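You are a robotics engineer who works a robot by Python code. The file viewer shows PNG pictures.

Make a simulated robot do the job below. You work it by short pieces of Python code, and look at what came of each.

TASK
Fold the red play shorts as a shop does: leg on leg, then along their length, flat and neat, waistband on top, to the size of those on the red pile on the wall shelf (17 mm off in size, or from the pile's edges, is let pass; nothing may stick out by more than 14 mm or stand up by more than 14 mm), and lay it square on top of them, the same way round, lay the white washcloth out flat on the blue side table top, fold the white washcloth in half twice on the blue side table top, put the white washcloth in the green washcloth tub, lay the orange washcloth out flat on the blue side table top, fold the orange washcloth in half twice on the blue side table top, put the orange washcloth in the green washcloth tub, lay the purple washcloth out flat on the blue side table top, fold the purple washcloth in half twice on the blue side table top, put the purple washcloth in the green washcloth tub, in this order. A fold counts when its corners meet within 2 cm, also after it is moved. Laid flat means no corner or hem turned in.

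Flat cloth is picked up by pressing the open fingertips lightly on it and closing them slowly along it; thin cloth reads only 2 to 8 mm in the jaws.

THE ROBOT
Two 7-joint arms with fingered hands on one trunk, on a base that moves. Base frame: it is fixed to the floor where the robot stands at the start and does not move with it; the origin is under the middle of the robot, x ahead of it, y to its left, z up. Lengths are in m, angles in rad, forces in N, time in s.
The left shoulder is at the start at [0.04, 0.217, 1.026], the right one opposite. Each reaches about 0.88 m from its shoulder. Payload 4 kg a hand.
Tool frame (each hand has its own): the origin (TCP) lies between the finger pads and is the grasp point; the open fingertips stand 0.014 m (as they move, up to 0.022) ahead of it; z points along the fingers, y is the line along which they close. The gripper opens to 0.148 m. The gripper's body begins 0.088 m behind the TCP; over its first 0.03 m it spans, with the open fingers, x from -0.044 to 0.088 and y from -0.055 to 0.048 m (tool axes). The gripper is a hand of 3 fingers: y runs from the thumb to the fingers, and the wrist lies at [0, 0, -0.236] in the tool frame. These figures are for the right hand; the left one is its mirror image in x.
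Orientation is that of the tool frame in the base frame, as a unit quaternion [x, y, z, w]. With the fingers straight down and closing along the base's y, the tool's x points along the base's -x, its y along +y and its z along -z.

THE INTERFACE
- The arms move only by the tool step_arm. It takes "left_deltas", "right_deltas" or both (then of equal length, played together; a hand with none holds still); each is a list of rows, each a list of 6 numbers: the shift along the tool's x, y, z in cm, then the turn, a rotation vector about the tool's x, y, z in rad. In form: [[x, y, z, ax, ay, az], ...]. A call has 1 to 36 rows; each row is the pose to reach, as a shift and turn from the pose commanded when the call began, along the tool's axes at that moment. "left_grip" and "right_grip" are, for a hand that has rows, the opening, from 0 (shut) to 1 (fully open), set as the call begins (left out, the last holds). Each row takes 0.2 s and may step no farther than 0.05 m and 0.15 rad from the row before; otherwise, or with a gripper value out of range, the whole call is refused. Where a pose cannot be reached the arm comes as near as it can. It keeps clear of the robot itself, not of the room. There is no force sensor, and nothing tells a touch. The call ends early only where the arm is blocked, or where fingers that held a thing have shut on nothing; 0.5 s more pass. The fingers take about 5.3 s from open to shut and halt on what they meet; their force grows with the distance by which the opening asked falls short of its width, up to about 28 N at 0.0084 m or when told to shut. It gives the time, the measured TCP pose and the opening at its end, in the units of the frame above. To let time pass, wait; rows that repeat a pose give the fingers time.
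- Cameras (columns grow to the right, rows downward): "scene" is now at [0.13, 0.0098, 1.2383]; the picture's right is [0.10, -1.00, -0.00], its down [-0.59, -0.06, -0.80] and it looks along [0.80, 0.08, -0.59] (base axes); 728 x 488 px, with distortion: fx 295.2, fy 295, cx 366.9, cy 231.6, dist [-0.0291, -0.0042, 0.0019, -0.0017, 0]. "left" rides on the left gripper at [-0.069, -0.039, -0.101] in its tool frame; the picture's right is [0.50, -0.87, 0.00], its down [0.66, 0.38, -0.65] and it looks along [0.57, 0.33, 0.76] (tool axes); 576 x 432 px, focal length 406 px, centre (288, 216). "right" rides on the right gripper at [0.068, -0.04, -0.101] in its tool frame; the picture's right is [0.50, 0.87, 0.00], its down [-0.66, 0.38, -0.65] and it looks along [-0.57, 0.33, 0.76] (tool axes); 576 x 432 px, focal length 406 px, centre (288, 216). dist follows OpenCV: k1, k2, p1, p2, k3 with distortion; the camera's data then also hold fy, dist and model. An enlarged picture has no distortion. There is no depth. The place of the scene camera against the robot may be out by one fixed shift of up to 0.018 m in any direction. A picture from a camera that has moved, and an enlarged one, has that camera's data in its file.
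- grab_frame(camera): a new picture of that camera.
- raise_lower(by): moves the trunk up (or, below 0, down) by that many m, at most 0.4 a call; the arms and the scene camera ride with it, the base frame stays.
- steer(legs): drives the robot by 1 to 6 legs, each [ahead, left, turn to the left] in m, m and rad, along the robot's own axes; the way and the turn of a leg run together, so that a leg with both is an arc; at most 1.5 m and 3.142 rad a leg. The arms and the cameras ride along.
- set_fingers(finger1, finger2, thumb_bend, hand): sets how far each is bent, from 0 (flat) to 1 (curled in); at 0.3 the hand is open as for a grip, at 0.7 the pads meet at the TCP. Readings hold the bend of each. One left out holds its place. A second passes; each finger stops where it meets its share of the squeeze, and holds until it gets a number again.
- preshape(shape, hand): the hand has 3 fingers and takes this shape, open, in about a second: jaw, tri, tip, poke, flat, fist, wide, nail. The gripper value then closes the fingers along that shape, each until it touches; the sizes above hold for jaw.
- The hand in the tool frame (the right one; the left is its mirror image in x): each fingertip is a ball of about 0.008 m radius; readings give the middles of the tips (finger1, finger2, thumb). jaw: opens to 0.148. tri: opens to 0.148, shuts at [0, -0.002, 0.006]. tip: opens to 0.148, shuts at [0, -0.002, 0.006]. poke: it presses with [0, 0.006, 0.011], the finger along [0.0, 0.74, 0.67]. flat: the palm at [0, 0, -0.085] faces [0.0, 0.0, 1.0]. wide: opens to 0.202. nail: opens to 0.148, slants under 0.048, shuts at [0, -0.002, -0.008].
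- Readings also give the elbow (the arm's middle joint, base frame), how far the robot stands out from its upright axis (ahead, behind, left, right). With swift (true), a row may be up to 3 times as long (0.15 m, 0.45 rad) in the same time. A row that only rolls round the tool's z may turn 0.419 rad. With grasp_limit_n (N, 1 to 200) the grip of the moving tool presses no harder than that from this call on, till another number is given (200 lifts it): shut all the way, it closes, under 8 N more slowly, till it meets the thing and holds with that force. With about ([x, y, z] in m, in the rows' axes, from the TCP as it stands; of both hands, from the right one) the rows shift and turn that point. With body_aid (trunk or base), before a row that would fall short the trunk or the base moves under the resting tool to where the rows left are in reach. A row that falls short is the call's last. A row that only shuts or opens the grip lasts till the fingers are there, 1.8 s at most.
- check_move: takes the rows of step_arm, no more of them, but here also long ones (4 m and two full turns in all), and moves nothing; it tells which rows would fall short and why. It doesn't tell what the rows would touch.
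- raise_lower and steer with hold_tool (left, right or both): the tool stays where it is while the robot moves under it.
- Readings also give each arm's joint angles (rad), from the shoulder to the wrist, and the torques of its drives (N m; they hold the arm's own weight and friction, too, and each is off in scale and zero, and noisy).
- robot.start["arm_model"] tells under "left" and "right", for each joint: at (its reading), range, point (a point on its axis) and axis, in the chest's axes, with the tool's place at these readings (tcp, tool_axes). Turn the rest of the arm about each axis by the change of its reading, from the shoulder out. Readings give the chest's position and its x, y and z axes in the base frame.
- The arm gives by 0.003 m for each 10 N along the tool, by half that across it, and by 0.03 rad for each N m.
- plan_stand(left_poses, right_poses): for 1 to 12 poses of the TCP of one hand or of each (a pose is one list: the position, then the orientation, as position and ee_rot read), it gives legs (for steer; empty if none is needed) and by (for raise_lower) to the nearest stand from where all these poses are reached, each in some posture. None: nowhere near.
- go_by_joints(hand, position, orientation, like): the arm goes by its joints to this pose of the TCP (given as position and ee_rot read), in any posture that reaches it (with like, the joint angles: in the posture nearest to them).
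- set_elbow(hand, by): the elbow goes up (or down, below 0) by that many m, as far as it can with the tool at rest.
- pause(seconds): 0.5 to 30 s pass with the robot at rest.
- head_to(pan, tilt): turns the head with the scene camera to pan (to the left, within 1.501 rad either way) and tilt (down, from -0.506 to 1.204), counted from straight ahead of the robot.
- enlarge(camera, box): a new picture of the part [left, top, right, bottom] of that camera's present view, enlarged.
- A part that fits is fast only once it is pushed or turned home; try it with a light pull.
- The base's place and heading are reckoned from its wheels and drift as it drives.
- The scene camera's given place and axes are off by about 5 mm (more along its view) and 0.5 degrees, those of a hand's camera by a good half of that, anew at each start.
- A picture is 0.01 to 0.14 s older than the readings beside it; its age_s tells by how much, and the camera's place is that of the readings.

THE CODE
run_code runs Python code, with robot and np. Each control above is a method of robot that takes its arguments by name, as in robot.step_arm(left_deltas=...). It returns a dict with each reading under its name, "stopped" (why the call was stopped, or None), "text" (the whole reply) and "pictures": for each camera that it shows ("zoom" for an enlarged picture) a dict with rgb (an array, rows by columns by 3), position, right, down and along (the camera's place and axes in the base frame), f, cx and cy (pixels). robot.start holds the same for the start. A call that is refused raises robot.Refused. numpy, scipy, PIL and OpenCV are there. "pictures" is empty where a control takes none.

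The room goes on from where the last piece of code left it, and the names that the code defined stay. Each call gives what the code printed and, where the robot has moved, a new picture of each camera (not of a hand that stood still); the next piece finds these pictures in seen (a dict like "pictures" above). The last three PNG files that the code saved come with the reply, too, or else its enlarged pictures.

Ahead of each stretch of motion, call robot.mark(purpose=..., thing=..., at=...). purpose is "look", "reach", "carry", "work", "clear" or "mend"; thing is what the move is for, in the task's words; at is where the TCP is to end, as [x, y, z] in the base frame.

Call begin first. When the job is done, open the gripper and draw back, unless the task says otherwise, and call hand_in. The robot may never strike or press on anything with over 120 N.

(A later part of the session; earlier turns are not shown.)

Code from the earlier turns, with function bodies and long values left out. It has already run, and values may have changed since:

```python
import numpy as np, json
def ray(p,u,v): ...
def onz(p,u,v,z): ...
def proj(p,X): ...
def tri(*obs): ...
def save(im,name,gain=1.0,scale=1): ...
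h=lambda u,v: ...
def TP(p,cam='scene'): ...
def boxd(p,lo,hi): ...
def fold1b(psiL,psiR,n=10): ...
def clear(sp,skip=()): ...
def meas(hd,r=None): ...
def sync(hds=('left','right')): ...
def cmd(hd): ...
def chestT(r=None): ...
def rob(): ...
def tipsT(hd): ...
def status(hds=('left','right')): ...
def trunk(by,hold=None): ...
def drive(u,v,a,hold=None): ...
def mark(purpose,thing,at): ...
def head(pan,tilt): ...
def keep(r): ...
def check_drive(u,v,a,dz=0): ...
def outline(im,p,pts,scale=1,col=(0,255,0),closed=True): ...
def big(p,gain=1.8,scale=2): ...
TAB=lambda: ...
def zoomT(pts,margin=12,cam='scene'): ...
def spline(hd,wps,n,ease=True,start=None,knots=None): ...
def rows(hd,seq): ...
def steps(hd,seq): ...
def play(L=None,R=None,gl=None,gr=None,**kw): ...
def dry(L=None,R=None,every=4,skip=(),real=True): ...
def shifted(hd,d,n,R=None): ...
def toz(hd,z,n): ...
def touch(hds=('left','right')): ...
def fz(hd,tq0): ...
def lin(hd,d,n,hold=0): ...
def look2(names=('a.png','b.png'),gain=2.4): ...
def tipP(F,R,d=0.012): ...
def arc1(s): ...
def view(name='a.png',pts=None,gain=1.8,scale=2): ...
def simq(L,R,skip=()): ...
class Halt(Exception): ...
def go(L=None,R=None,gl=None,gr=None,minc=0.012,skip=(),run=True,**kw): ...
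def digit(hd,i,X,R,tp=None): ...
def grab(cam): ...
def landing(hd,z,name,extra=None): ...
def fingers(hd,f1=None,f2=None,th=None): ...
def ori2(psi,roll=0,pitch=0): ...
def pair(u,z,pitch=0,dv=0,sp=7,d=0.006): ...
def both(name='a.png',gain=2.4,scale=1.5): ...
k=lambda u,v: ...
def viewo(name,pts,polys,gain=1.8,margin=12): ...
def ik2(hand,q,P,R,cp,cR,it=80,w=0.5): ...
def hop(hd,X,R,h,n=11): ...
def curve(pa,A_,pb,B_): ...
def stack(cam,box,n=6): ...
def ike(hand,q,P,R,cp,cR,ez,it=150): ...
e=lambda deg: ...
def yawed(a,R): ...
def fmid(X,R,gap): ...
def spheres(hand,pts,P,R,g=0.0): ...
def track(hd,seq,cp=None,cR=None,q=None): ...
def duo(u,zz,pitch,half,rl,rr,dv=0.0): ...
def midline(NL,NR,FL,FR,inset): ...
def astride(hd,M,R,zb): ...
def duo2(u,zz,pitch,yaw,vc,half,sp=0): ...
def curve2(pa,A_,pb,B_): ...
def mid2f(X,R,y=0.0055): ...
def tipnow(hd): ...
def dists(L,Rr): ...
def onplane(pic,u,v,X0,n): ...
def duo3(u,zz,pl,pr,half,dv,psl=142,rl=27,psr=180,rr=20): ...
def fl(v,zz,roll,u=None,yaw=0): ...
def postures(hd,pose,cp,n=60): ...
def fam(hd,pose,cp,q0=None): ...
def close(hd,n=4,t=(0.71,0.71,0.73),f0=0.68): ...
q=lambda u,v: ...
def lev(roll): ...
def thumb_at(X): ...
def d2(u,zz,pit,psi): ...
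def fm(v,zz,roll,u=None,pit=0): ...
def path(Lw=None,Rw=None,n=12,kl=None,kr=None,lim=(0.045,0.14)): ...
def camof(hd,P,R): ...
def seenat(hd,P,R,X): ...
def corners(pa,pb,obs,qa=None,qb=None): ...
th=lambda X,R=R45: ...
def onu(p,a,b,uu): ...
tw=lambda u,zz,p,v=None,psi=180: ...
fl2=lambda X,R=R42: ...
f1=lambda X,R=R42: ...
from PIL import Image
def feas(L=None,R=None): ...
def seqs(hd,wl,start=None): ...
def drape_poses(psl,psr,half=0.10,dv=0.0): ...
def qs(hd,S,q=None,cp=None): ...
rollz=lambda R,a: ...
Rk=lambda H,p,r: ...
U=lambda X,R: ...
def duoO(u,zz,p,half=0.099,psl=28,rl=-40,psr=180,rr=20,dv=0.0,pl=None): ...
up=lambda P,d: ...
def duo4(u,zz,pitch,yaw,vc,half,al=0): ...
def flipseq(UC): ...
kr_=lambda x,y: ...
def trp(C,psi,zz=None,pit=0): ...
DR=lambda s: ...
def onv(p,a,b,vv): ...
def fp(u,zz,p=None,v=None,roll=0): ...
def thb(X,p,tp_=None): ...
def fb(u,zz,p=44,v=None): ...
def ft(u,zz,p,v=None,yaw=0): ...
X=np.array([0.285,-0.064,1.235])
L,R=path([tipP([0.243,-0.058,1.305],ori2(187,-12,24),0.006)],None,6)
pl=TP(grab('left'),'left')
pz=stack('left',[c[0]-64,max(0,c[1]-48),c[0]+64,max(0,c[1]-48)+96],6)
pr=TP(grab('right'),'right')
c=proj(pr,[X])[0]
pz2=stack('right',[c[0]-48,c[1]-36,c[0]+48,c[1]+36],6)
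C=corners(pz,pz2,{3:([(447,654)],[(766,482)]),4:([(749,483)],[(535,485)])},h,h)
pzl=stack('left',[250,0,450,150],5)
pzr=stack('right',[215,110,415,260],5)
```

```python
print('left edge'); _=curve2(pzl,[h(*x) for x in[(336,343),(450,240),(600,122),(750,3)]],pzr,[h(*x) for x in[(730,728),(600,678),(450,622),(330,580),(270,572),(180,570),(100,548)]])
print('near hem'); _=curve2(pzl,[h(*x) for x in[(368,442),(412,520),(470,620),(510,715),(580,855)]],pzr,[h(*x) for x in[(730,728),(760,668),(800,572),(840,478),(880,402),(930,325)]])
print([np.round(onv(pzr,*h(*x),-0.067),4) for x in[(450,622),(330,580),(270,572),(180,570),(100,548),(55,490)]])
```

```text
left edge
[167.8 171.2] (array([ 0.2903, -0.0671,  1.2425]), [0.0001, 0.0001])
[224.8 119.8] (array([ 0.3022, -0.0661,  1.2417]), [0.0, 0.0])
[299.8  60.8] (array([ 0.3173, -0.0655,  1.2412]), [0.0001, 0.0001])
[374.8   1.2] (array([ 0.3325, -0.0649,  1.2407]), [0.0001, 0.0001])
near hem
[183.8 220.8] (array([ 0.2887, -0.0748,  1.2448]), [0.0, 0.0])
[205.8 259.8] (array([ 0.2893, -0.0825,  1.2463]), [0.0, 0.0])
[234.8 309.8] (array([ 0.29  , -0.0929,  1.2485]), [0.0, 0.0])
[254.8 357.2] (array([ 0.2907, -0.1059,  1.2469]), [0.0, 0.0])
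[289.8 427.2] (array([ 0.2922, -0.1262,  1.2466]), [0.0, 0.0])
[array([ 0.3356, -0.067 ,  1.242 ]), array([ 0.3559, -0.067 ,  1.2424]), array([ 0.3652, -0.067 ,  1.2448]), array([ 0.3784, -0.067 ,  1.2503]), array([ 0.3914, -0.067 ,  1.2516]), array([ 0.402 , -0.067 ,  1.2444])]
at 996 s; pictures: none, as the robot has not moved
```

```python
mark('work','orange washcloth',[0.297,-0.086,1.255])
def fn(u,zz,v=-0.086,p=14,roll=-11): return mid2f([u,v,zz],ori2(180,roll,p),0.006)
L=spline('left',[fn(0.29,1.305,-0.078,18),fn(0.307,1.272),fn(0.307,1.2500)],10)
go(L,None,minc=0.0); touch(('left',))
def cview(X=np.array([0.283,-0.066,1.238]),nm='a.png'):
    pl=TP(grab('left'),'left'); c=proj(pl,[X])[0]
    a=stack('left',[max(0,c[0]-96),max(0,c[1]-72),max(0,c[0]-96)+192,max(0,c[1]-72)+144],4)
    pr=TP(grab('right'),'right'); c=proj(pr,[X])[0]
    b=stack('right',[c[0]-64,c[1]-48,c[0]+64,c[1]+48],4)
    save(np.concatenate([big(a,2.6,1.5),big(b,1.9,1.5)],1),nm); return a,b
a0,b0=cview(nm='a.png')
L=spline('left',[fn(0.298,1.2500)],5)
go(L,None,minc=0.0); touch(('left',))
a1,b1=cview(nm='b.png')
```

```text
plan: rows 10 room (0.024, 'tubF', 17, 'left', 0) arms (0.147, 15, 17, 7) ik 0.0002
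  left zc 1.2572 err [ 1.  -0.8 -0.6] rot [ 0.     0.003 -0.001] tips z [1.2478 1.2506 1.2623] gap 0.0405 tq [20.4, 0.31, 5.97, -1.86, -0.12]
plan: rows 5 room (0.018, 'tubF', 16, 'left', 4) arms (0.148, 15, 17, 0) ik 0.0002
  left zc 1.2572 err [ 0.7 -1.  -0.9] rot [ 0.     0.003 -0.004] tips z [1.2475 1.2503 1.262 ] gap 0.0405 tq [21.01, 0.86, 6.28, -1.72, -0.12]
at 999 s; pictures: scene, left, a.png, b.png
```

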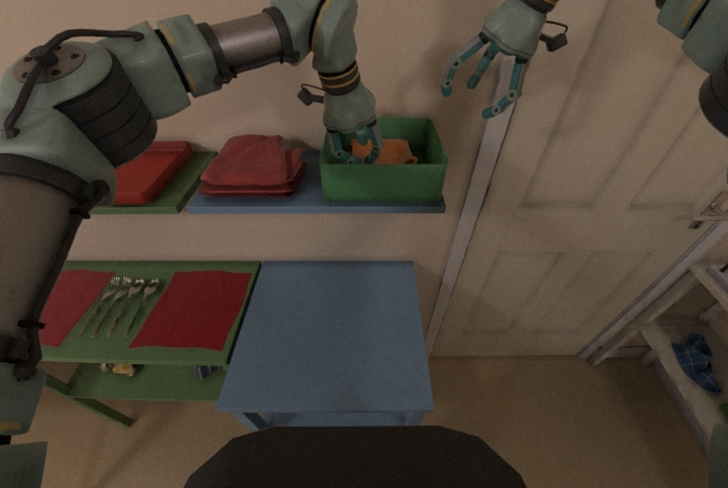

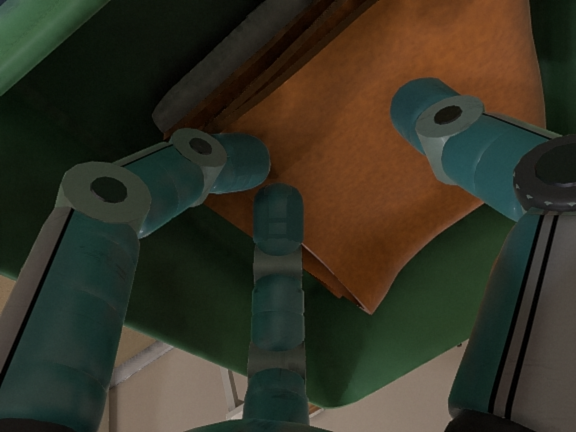

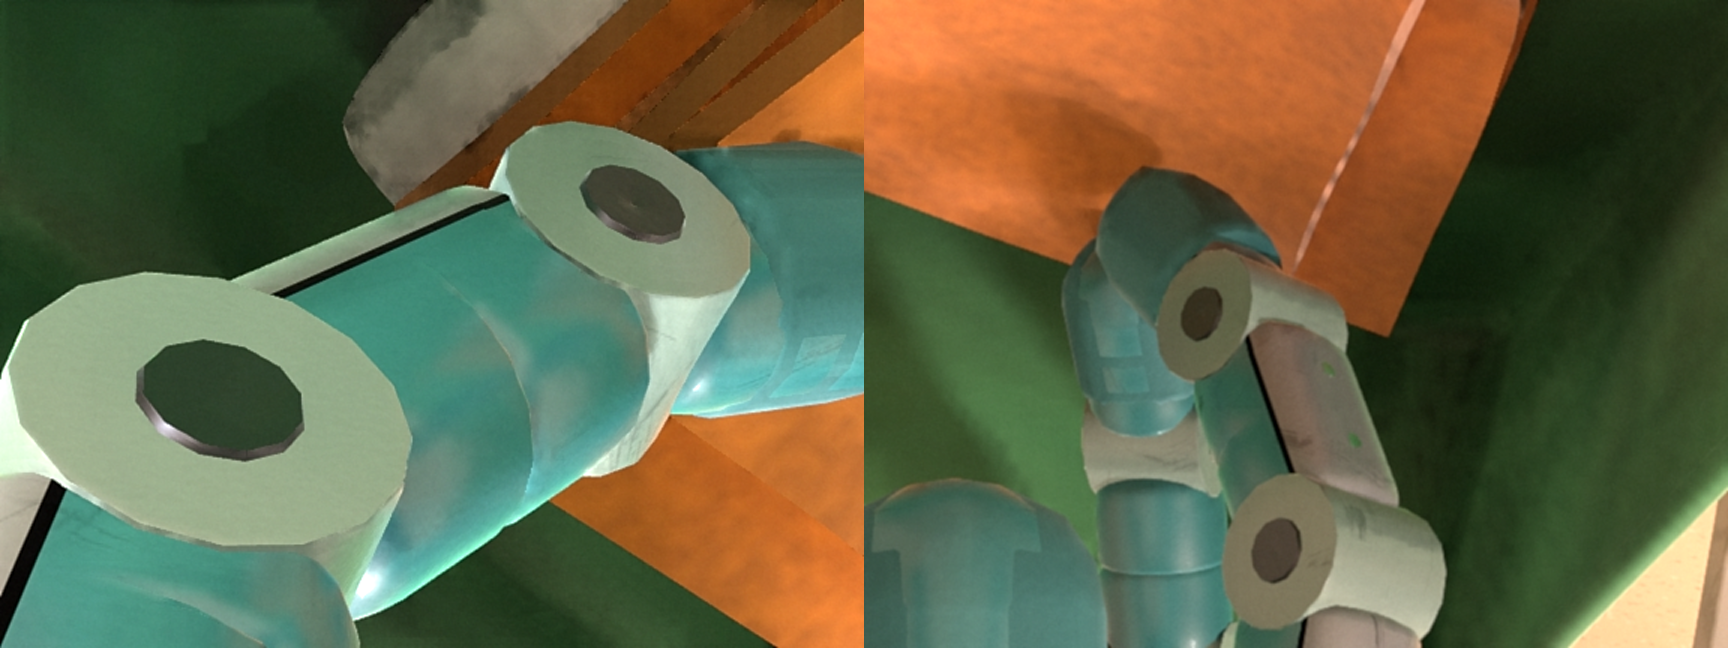

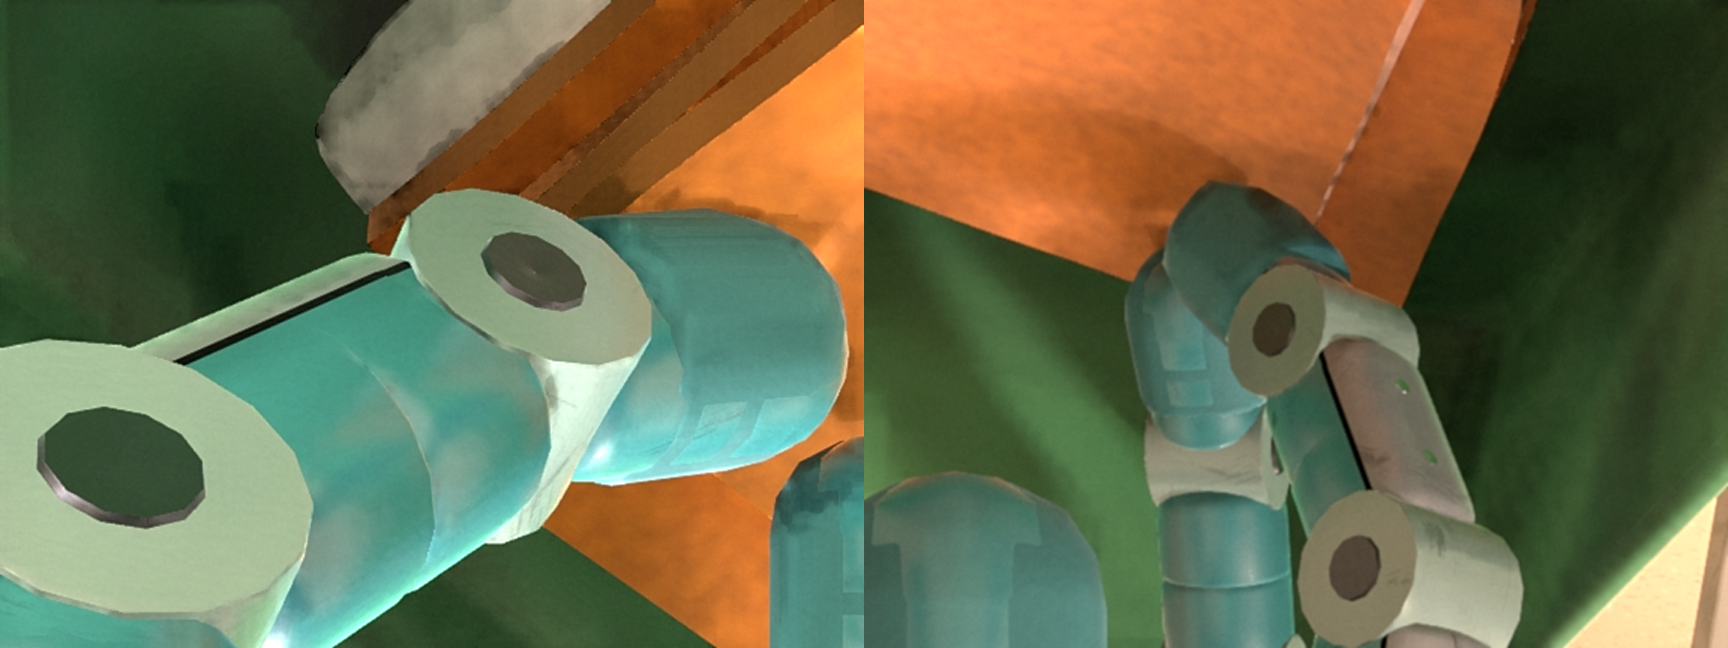

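```python
import linecache
ks=[k_ for k_ in linecache.cache if k_.startswith('code')]
ks.sort(key=lambda s:int(s[4:]))
print(len(ks),ks[:3],ks[-3:])
hit=[k_ for k_ in ks if "white washcloth" in ''.join(linecache.cache[k_][2]) and ('1.2' in ''.join(linecache.cache[k_][2]) or '1.3' in ''.join(linecache.cache[k_][2]))]
print(hit)
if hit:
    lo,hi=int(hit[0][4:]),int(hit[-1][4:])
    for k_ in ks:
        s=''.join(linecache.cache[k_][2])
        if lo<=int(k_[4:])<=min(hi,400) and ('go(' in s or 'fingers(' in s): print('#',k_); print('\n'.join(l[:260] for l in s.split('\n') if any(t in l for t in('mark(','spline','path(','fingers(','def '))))
```

```text
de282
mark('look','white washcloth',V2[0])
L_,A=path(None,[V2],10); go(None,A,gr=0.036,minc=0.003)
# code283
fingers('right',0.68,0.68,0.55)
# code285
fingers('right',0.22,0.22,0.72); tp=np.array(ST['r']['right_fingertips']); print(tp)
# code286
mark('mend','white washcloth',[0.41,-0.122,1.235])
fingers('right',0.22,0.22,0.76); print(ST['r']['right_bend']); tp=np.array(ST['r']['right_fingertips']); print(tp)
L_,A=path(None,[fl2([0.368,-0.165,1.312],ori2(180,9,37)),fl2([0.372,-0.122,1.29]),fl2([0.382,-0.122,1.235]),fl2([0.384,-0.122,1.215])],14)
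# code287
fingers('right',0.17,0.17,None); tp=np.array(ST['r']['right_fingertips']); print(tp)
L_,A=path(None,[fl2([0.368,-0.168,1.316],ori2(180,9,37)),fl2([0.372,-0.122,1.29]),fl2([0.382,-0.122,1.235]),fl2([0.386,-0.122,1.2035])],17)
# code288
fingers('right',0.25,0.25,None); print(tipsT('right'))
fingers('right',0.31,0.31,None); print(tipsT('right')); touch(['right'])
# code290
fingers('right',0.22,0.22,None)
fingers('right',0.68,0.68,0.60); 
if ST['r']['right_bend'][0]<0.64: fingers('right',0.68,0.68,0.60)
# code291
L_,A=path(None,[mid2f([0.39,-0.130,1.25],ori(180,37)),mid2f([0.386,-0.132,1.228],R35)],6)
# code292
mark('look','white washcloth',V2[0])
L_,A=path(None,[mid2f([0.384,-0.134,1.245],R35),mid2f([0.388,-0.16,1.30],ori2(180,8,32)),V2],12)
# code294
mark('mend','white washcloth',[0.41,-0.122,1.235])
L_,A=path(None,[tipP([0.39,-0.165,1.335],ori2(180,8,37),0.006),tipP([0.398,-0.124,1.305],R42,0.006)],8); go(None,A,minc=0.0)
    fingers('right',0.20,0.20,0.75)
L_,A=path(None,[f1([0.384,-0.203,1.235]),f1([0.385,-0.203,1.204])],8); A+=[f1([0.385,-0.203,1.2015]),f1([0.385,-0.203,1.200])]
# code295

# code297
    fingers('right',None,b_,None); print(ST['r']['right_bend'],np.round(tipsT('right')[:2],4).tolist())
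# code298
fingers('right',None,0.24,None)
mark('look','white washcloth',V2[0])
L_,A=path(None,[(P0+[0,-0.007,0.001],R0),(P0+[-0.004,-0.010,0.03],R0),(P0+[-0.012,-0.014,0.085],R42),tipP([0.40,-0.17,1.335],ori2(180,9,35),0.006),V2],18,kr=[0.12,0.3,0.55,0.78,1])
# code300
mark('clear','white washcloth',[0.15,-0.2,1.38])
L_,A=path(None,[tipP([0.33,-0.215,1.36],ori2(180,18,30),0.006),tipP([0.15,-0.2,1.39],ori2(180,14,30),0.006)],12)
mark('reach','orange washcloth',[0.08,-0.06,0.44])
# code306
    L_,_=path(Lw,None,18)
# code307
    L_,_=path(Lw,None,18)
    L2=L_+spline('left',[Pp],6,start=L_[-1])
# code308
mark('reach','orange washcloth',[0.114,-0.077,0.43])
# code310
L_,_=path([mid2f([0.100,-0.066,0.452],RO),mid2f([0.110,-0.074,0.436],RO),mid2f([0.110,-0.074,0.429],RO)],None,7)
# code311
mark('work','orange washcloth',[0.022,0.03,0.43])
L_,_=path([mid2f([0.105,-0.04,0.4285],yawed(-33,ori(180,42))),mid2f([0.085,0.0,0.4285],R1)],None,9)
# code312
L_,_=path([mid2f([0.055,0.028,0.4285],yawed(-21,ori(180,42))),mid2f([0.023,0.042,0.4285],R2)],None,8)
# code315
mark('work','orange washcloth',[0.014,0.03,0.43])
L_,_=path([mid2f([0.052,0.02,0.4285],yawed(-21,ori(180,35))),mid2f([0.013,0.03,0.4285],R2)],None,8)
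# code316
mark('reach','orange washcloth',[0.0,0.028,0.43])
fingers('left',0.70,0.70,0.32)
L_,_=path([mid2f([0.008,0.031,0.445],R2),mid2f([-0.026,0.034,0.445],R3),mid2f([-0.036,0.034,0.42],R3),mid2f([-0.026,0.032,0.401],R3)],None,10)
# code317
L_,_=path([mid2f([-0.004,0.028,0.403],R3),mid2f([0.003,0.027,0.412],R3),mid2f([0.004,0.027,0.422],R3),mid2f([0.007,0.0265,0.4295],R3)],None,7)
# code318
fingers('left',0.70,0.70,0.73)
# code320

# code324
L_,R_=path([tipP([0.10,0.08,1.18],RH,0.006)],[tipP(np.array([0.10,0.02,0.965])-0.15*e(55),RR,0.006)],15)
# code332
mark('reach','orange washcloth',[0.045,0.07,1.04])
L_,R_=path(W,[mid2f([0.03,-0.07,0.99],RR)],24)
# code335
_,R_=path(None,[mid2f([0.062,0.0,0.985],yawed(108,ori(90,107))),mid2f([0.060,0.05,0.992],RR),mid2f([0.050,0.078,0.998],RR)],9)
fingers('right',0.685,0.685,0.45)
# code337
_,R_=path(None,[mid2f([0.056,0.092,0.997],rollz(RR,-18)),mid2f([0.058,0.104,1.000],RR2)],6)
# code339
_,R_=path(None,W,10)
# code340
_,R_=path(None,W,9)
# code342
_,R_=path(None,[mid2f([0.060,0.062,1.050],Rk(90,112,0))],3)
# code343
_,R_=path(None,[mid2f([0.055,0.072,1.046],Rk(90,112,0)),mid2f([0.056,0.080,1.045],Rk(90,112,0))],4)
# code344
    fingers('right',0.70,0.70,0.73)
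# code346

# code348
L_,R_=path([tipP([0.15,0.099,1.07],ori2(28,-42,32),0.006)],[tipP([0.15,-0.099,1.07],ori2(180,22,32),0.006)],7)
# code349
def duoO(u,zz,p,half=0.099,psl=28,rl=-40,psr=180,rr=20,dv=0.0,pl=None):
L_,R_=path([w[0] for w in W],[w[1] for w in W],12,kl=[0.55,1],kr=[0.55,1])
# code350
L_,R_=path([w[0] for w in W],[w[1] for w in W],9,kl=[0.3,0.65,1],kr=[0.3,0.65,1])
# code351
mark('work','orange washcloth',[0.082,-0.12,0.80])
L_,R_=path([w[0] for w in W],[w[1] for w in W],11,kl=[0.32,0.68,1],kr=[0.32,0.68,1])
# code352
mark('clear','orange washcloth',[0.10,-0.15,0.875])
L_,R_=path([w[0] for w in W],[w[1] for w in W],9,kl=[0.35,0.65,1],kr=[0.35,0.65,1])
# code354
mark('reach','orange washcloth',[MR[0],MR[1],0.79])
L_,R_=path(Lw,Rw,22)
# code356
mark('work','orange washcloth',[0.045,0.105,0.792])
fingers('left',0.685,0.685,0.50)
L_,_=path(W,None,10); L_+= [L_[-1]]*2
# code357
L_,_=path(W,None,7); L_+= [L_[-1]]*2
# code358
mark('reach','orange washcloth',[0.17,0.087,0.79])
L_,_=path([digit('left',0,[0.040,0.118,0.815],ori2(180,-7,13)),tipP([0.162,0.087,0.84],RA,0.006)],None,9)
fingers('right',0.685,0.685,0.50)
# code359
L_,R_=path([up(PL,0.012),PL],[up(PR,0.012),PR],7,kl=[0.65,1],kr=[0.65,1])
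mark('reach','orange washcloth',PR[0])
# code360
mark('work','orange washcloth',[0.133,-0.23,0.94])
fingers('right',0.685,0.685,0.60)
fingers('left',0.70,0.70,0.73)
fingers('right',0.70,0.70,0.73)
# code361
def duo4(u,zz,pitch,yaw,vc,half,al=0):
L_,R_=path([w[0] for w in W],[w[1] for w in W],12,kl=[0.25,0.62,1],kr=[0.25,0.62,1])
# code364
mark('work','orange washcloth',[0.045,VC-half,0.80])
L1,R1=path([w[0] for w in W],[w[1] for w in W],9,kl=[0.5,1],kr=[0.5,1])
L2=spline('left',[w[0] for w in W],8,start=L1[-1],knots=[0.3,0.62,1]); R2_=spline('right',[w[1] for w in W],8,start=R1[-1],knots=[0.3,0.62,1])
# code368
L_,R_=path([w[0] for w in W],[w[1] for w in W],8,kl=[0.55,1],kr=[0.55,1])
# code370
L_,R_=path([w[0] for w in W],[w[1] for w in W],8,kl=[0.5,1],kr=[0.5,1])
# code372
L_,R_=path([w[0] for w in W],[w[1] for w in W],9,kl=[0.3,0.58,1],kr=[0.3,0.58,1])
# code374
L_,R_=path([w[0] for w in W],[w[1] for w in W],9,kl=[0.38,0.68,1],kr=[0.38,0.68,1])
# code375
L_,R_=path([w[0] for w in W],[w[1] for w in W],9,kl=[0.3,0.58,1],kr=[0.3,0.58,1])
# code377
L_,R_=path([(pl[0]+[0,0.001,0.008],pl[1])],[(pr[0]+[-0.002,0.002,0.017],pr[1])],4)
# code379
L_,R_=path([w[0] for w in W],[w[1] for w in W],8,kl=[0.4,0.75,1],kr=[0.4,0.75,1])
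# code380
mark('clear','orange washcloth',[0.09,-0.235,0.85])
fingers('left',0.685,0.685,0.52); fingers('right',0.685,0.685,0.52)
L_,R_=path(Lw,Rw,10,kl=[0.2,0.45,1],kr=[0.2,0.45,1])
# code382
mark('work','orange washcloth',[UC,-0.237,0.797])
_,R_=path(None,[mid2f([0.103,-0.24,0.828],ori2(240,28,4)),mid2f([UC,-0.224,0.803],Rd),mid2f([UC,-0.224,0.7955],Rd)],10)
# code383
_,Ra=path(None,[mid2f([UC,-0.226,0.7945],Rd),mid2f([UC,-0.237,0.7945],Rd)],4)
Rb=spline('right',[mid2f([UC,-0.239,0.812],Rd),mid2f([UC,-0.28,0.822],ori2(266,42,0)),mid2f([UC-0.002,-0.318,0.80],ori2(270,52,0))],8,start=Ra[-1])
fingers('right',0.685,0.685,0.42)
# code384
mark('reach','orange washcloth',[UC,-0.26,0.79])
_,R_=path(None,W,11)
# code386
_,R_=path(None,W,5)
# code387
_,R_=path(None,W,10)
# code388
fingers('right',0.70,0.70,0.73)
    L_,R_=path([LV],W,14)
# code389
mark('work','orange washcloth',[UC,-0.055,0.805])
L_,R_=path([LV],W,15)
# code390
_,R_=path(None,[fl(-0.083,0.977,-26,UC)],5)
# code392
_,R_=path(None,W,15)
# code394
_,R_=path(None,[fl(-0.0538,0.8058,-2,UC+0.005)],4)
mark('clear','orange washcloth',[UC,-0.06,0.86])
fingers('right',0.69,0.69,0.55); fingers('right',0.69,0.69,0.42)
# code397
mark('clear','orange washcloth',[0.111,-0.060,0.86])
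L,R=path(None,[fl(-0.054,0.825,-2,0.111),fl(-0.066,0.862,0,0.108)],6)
at 999 s; pictures: none, as the robot has not moved
```

```python
L=spline('left',[fn(0.300,1.257),fn(0.310,1.256),fn(0.311,1.2455)],6)
go(L,None,minc=0.0); touch(('left',))
def rview(): return stack('right',[215,110,415,260],4)
b0=rview()
L=spline('left',[fn(0.302,1.2455)],5)
go(L,None,minc=0.0); touch(('left',))
b1=rview(); save(np.concatenate([big(b0,1.9,1.5),big(b1,1.9,1.5)],1),'a.png')
d=np.stack([b0['rgb'][...,0],b1['rgb'][...,0],b1['rgb'][...,0]],-1); save(d,'b.png',1.9,2)
```

```text
plan: rows 6 room (0.02, 'tubF', 16, 'left', 0) arms (0.147, 15, 17, 3) ik 0.0002
  left zc 1.2527 err [ 0.9 -0.2 -0.6] rot [ 0.     0.003 -0.001] tips z [1.2433 1.2461 1.2578] gap 0.0403 tq [20.47, 0.97, 5.89, -1.72, -0.07]
plan: rows 5 room (0.018, 'tubF', 16, 'left', 4) arms (0.148, 15, 17, 0) ik 0.0002
  left zc 1.2527 err [ 0.4 -0.  -0.7] rot [ 0.     0.003 -0.004] tips z [1.2432 1.246  1.2577] gap 0.04 tq [21.12, 0.84, 6.24, -1.71, -0.07]
at 1003 s; pictures: scene, left, a.png, b.png
```

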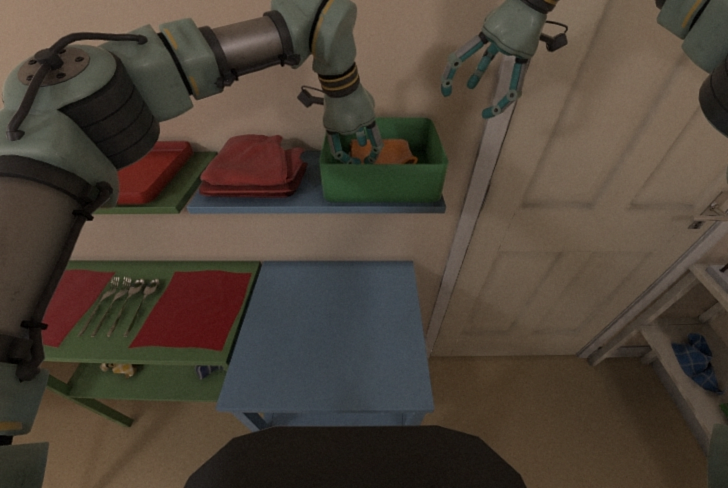

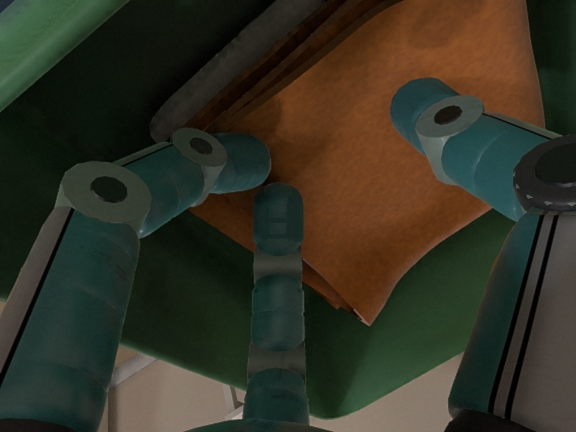

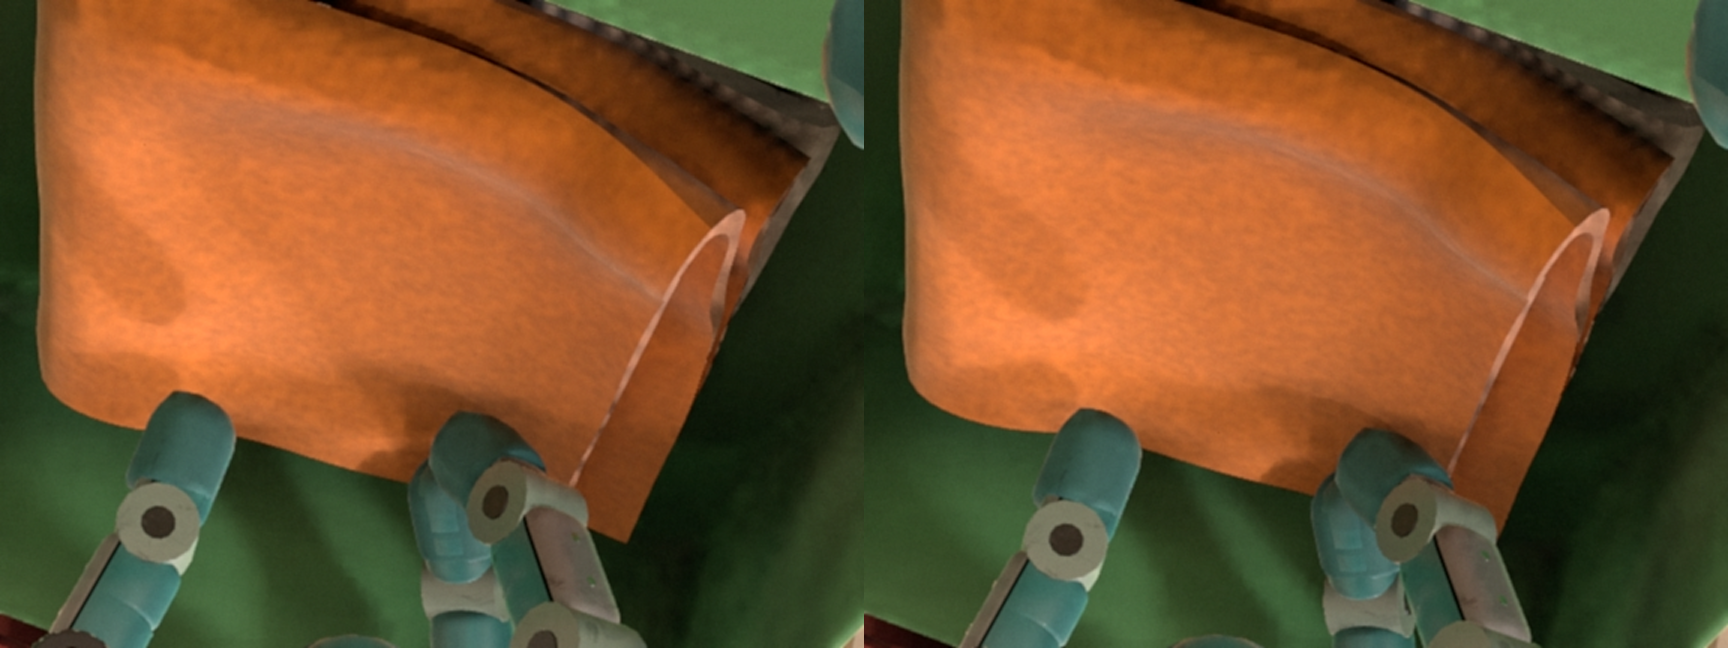

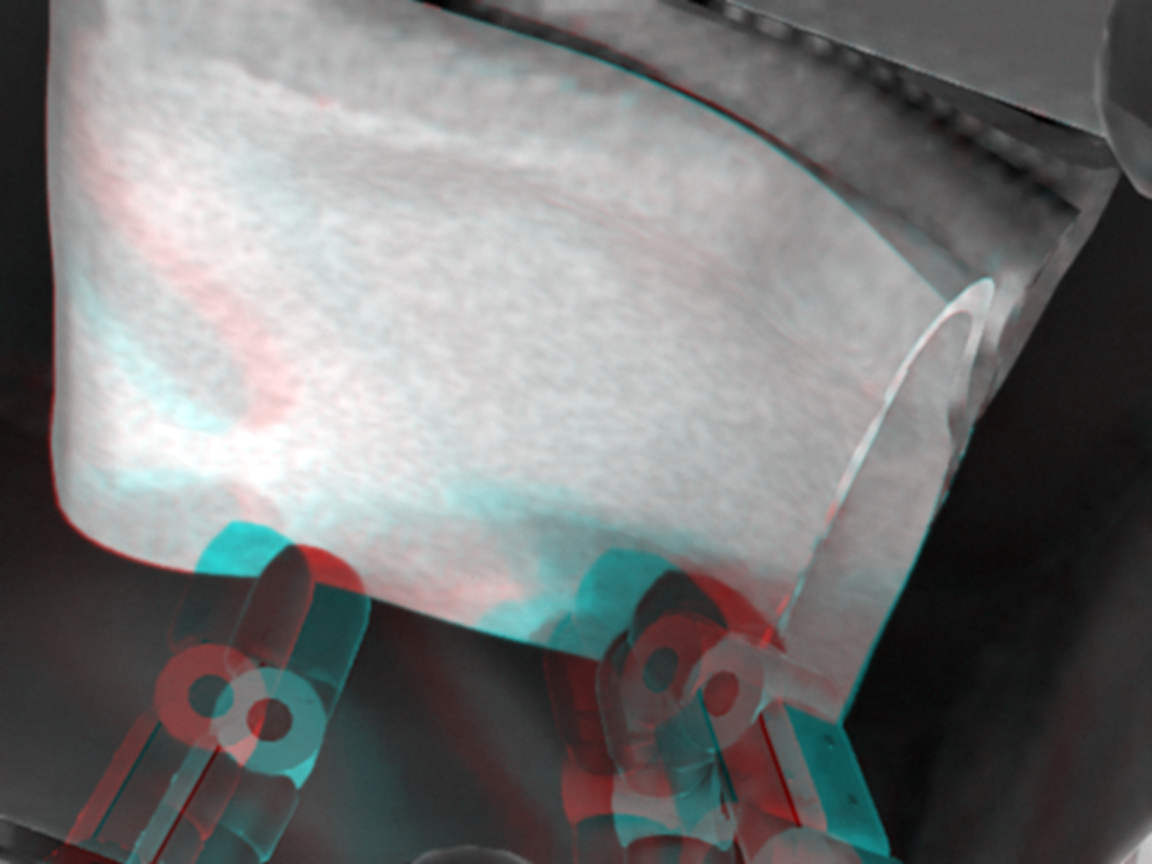

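```python
L=spline('left',[fn(0.292,1.2445,-0.081,10,-8),fn(0.290,1.2345,-0.080,8,-4)],7); L+=[L[-1]]*3
go(L,None,minc=0.0); touch(('left',))
mark('clear','orange washcloth',[0.243,-0.058,1.31])
L=spline('left',[fn(0.290,1.262,-0.080,10,-6),fn(0.282,1.29,-0.075,16,-10)],7)
go(L,None,minc=0.0)
pl=TP(grab('left'),'left'); c=proj(pl,[X])[0]; print(c)
pzA=stack('left',[c[0]-64,max(0,c[1]-48),c[0]+64,max(0,c[1]-48)+96],6); Image.fromarray(big(pzA,2.6,2)).save('a.png')
pr=TP(grab('right'),'right'); c=proj(pr,[X])[0]; print(c)
pz2=stack('right',[c[0]-48,c[1]-36,c[0]+48,c[1]+36],6); Image.fromarray(big(pz2,2.0,2)).save('b.png')
```

```text
plan: rows 10 room (0.008, 'tubF', 16, 'left', 6) arms (0.143, 15, 17, 5) ik 0.0002
  left zc 1.2413 err [ 0.8 -0.5  0.1] rot [-0.002  0.002  0.001] tips z [1.2341 1.2354 1.2419] gap 0.0396 tq [19.58, 0.61, 5.01, -2.26, -0.01]
plan: rows 7 room (0.01, 'tubF', 16, 'left', 0) arms (0.143, 15, 17, 0) ik 0.0002
[215.3637  94.6072]
[345.9259 232.7067]
at 1007 s; pictures: scene, left, a.png, b.png
```

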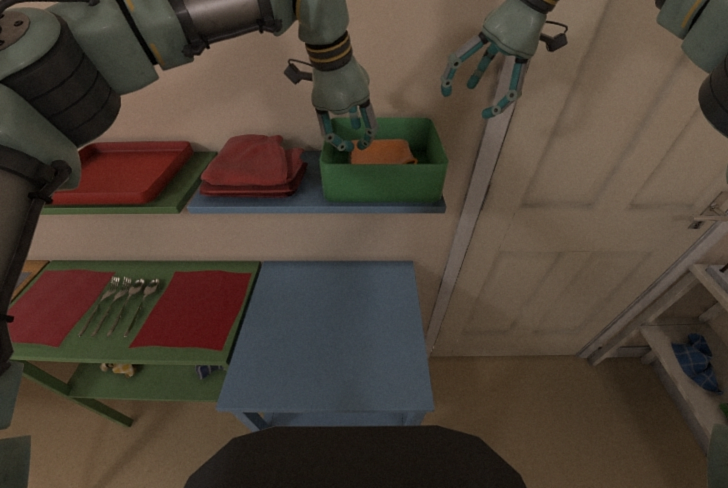

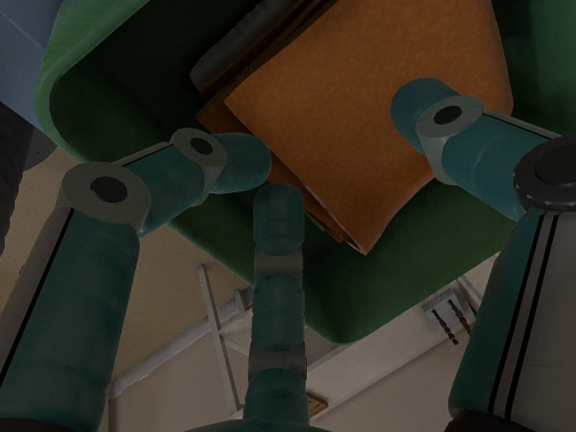

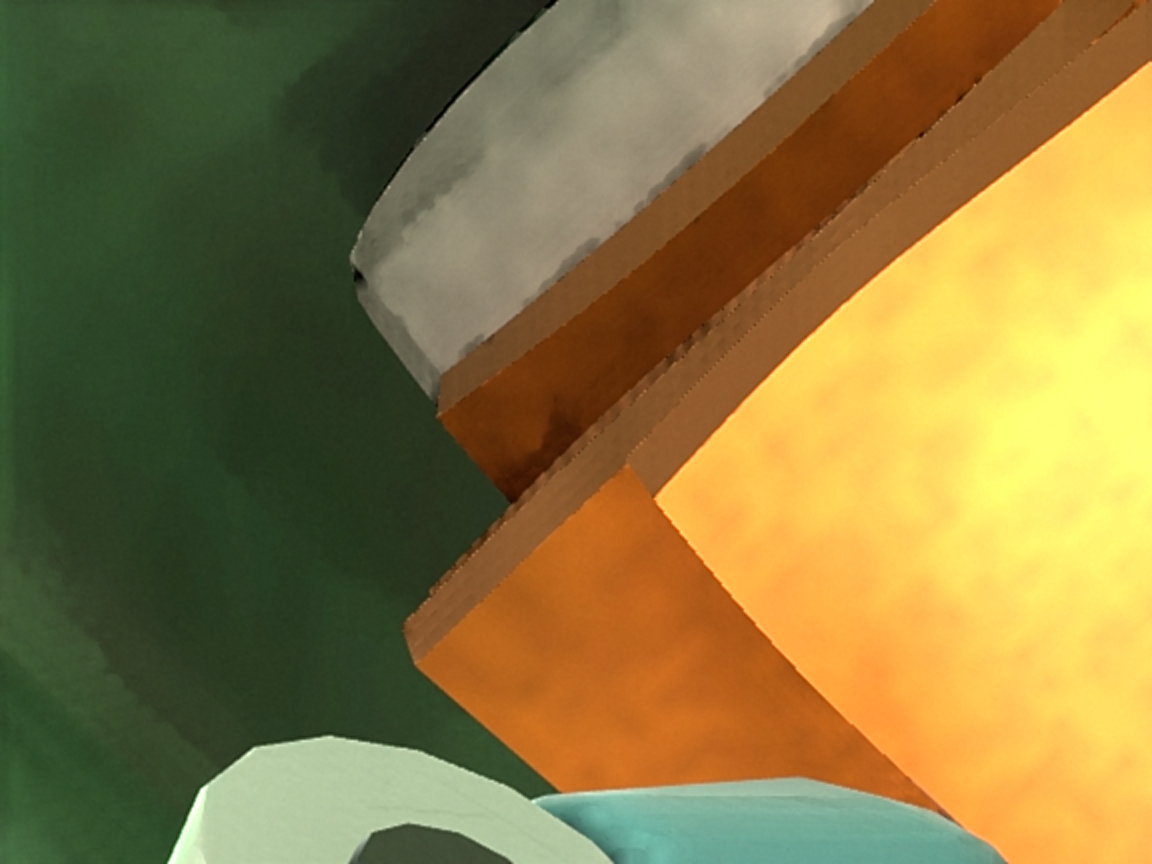

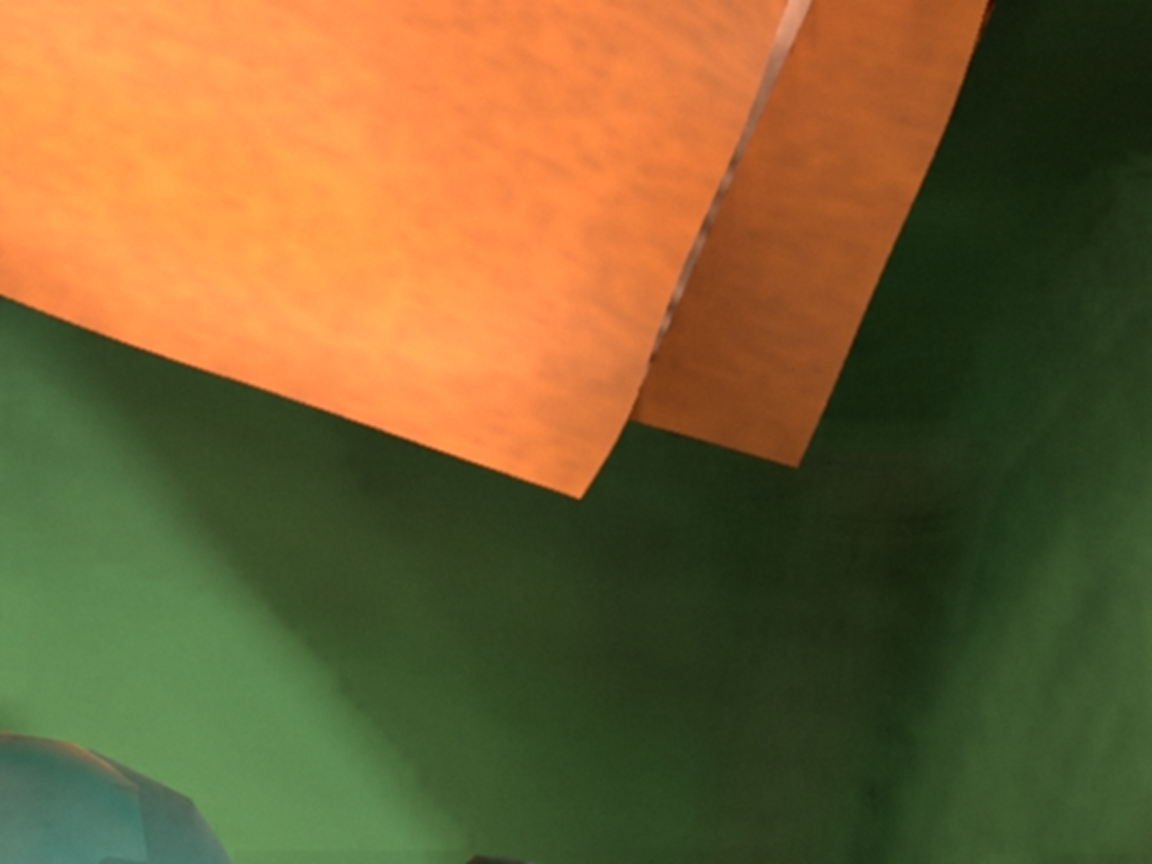

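```python
C=corners(pzA,pz2,{3:([(415,663)],[(798,466)]),4:([(655,499)],[(582,498)])},h,h)
L=spline('left',[fn(0.262,1.302,-0.066,20,-11),tipP([0.232,-0.048,1.305],ori2(190,-16,27),0.006)],6)
go(L,None)
pl=TP(grab('left'),'left'); c=proj(pl,[X])[0]; print(c)
pzB=stack('left',[c[0]-64,max(0,c[1]-48),c[0]+64,max(0,c[1]-48)+96],6); Image.fromarray(big(pzB,2.6,2)).save('a.png')
```

```text
3 [ 0.2706 -0.0687  1.2333] [[0.2706, -0.0687, 1.2333]] [0.0011]
4 [ 0.2855 -0.0658  1.2411] [[0.2855, -0.0658, 1.2411]] [0.001]
3 4 horizontal 15.1 3D 17.0
plan: rows 6 room (0.024, 'tubF', 17, 'left', 2) arms (0.165, 15, 16, 0) ik 0.0002
[301.4375  51.0752]
at 1010 s; pictures: scene, left, a.png
```

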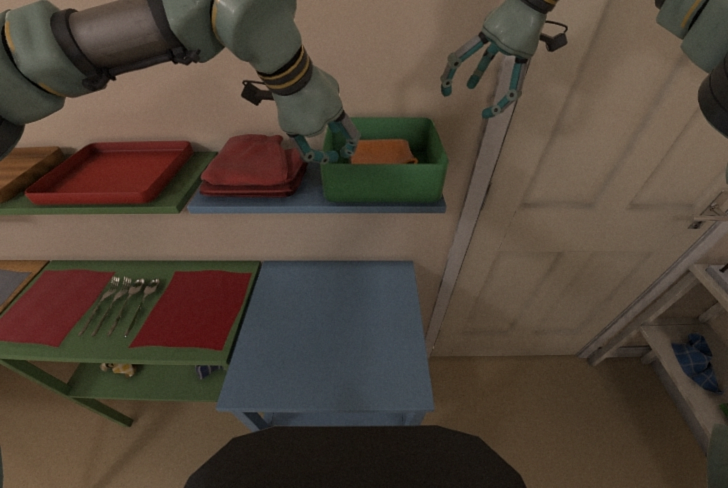

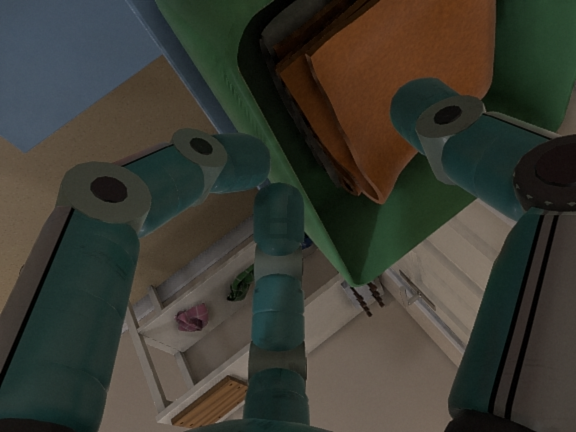

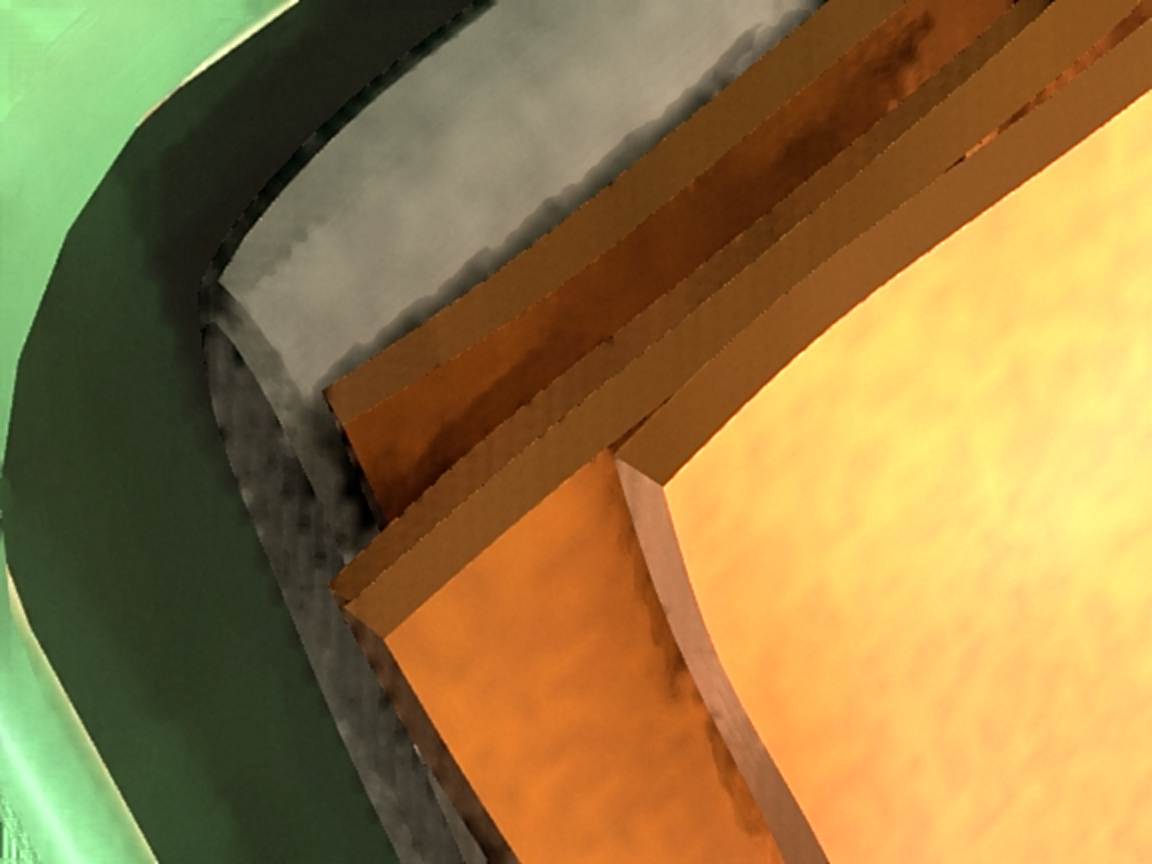

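```python
C=corners(pzA,pzB,{1:([(437,415),(440,376)],[(344,424),(326,389)]),3:([(415,663),(404,628)],[(385,639),(346,606)]),4:([(655,499),(627,464)],[(664,486),(616,458)])},h,h)
for z in(1.2255,1.2275): 
    X2=onz(pzB,*h(339,594),z); print('2',np.round(X2,4),np.round(1000*np.linalg.norm(X2-C[4]),1))
```

```text
1 [ 0.2788 -0.0659  1.2172] [[0.2783, -0.0659, 1.219], [0.2793, -0.0659, 1.2154]] [0.0, 0.0]
3 [ 0.2715 -0.0692  1.2301] [[0.2715, -0.0691, 1.2323], [0.2715, -0.0693, 1.2279]] [0.0001, 0.0001]
4 [ 0.2862 -0.066   1.2379] [[0.2864, -0.0662, 1.2399], [0.286, -0.0659, 1.2359]] [0.0, 0.0]
1 3 horizontal 8.0 3D 15.2
1 4 horizontal 7.4 3D 22.0
3 4 horizontal 15.0 3D 16.9
2 [ 0.2722 -0.07    1.2255] 19.2
2 [ 0.2716 -0.0686  1.2275] 18.1
at 1010 s; pictures: none, as the robot has not moved
```

```python
def cv(A_,B_):
    Bd=np.vstack([np.linspace(p,q,120) for p,q in zip(B_[:-1],B_[1:])]); out=[]
    for a in A_:
        best=min((tri((pzA,*h(*a)),(pzB,*h(*b))) for b in Bd),key=lambda t:t[1][0]+0); out.append(np.round(best[0],4).tolist())
    return out
def tri_(a,b):
    o1,d1=ray(pzA,*h(*a)); o2,d2=ray(pzB,*h(*b)); n=np.cross(d1,d2); return abs((o2-o1)@n)/np.linalg.norm(n)
def cv(A_,B_):
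    Bd=np.vstack([np.linspace(p,q,150) for p,q in zip(B_[:-1],B_[1:])]); out=[]
    for a in A_:
        b=min(Bd,key=lambda b:tri_(a,b)); out.append(np.round(tri((pzA,*h(*a)),(pzB,*h(*b)))[0],4).tolist())
    return out
print(pzA['position'],pzB['position'])
print('L1 top',cv([(437,415),(520,360),(660,258),(800,135),(930,5)],[(344,424),(470,345),(560,285),(660,207),(780,103),(905,0)]))
print('L4 top',cv([(655,499),(760,385),(880,270),(1020,160),(1150,62)],[(664,486),(760,390),(840,320),(1000,200),(1150,92)]))
print('white corner',tri((pzA,*h(355,262)),(pzB,*h(220,283))))
a=stack('left',[230,0,470,180],5); Image.fromarray(big(a,3.2,2)).save('a.png')
```

```text
[0.3038 0.0107 1.3964] [0.2219 0.0522 1.3955]
L1 top [[0.2784, -0.0658, 1.2192], [0.2833, -0.0663, 1.219], [0.292, -0.0663, 1.2198], [0.3011, -0.0655, 1.2204], [0.3098, -0.0641, 1.2212]]
L4 top [[0.2864, -0.0662, 1.2399], [0.2933, -0.0653, 1.2393], [0.3008, -0.0641, 1.24], [0.3086, -0.0642, 1.2398], [0.3157, -0.0645, 1.2395]]
white corner (array([ 0.2787, -0.062 ,  1.2069]), [0.0001, 0.0001])
at 1010 s; pictures: a.png
```

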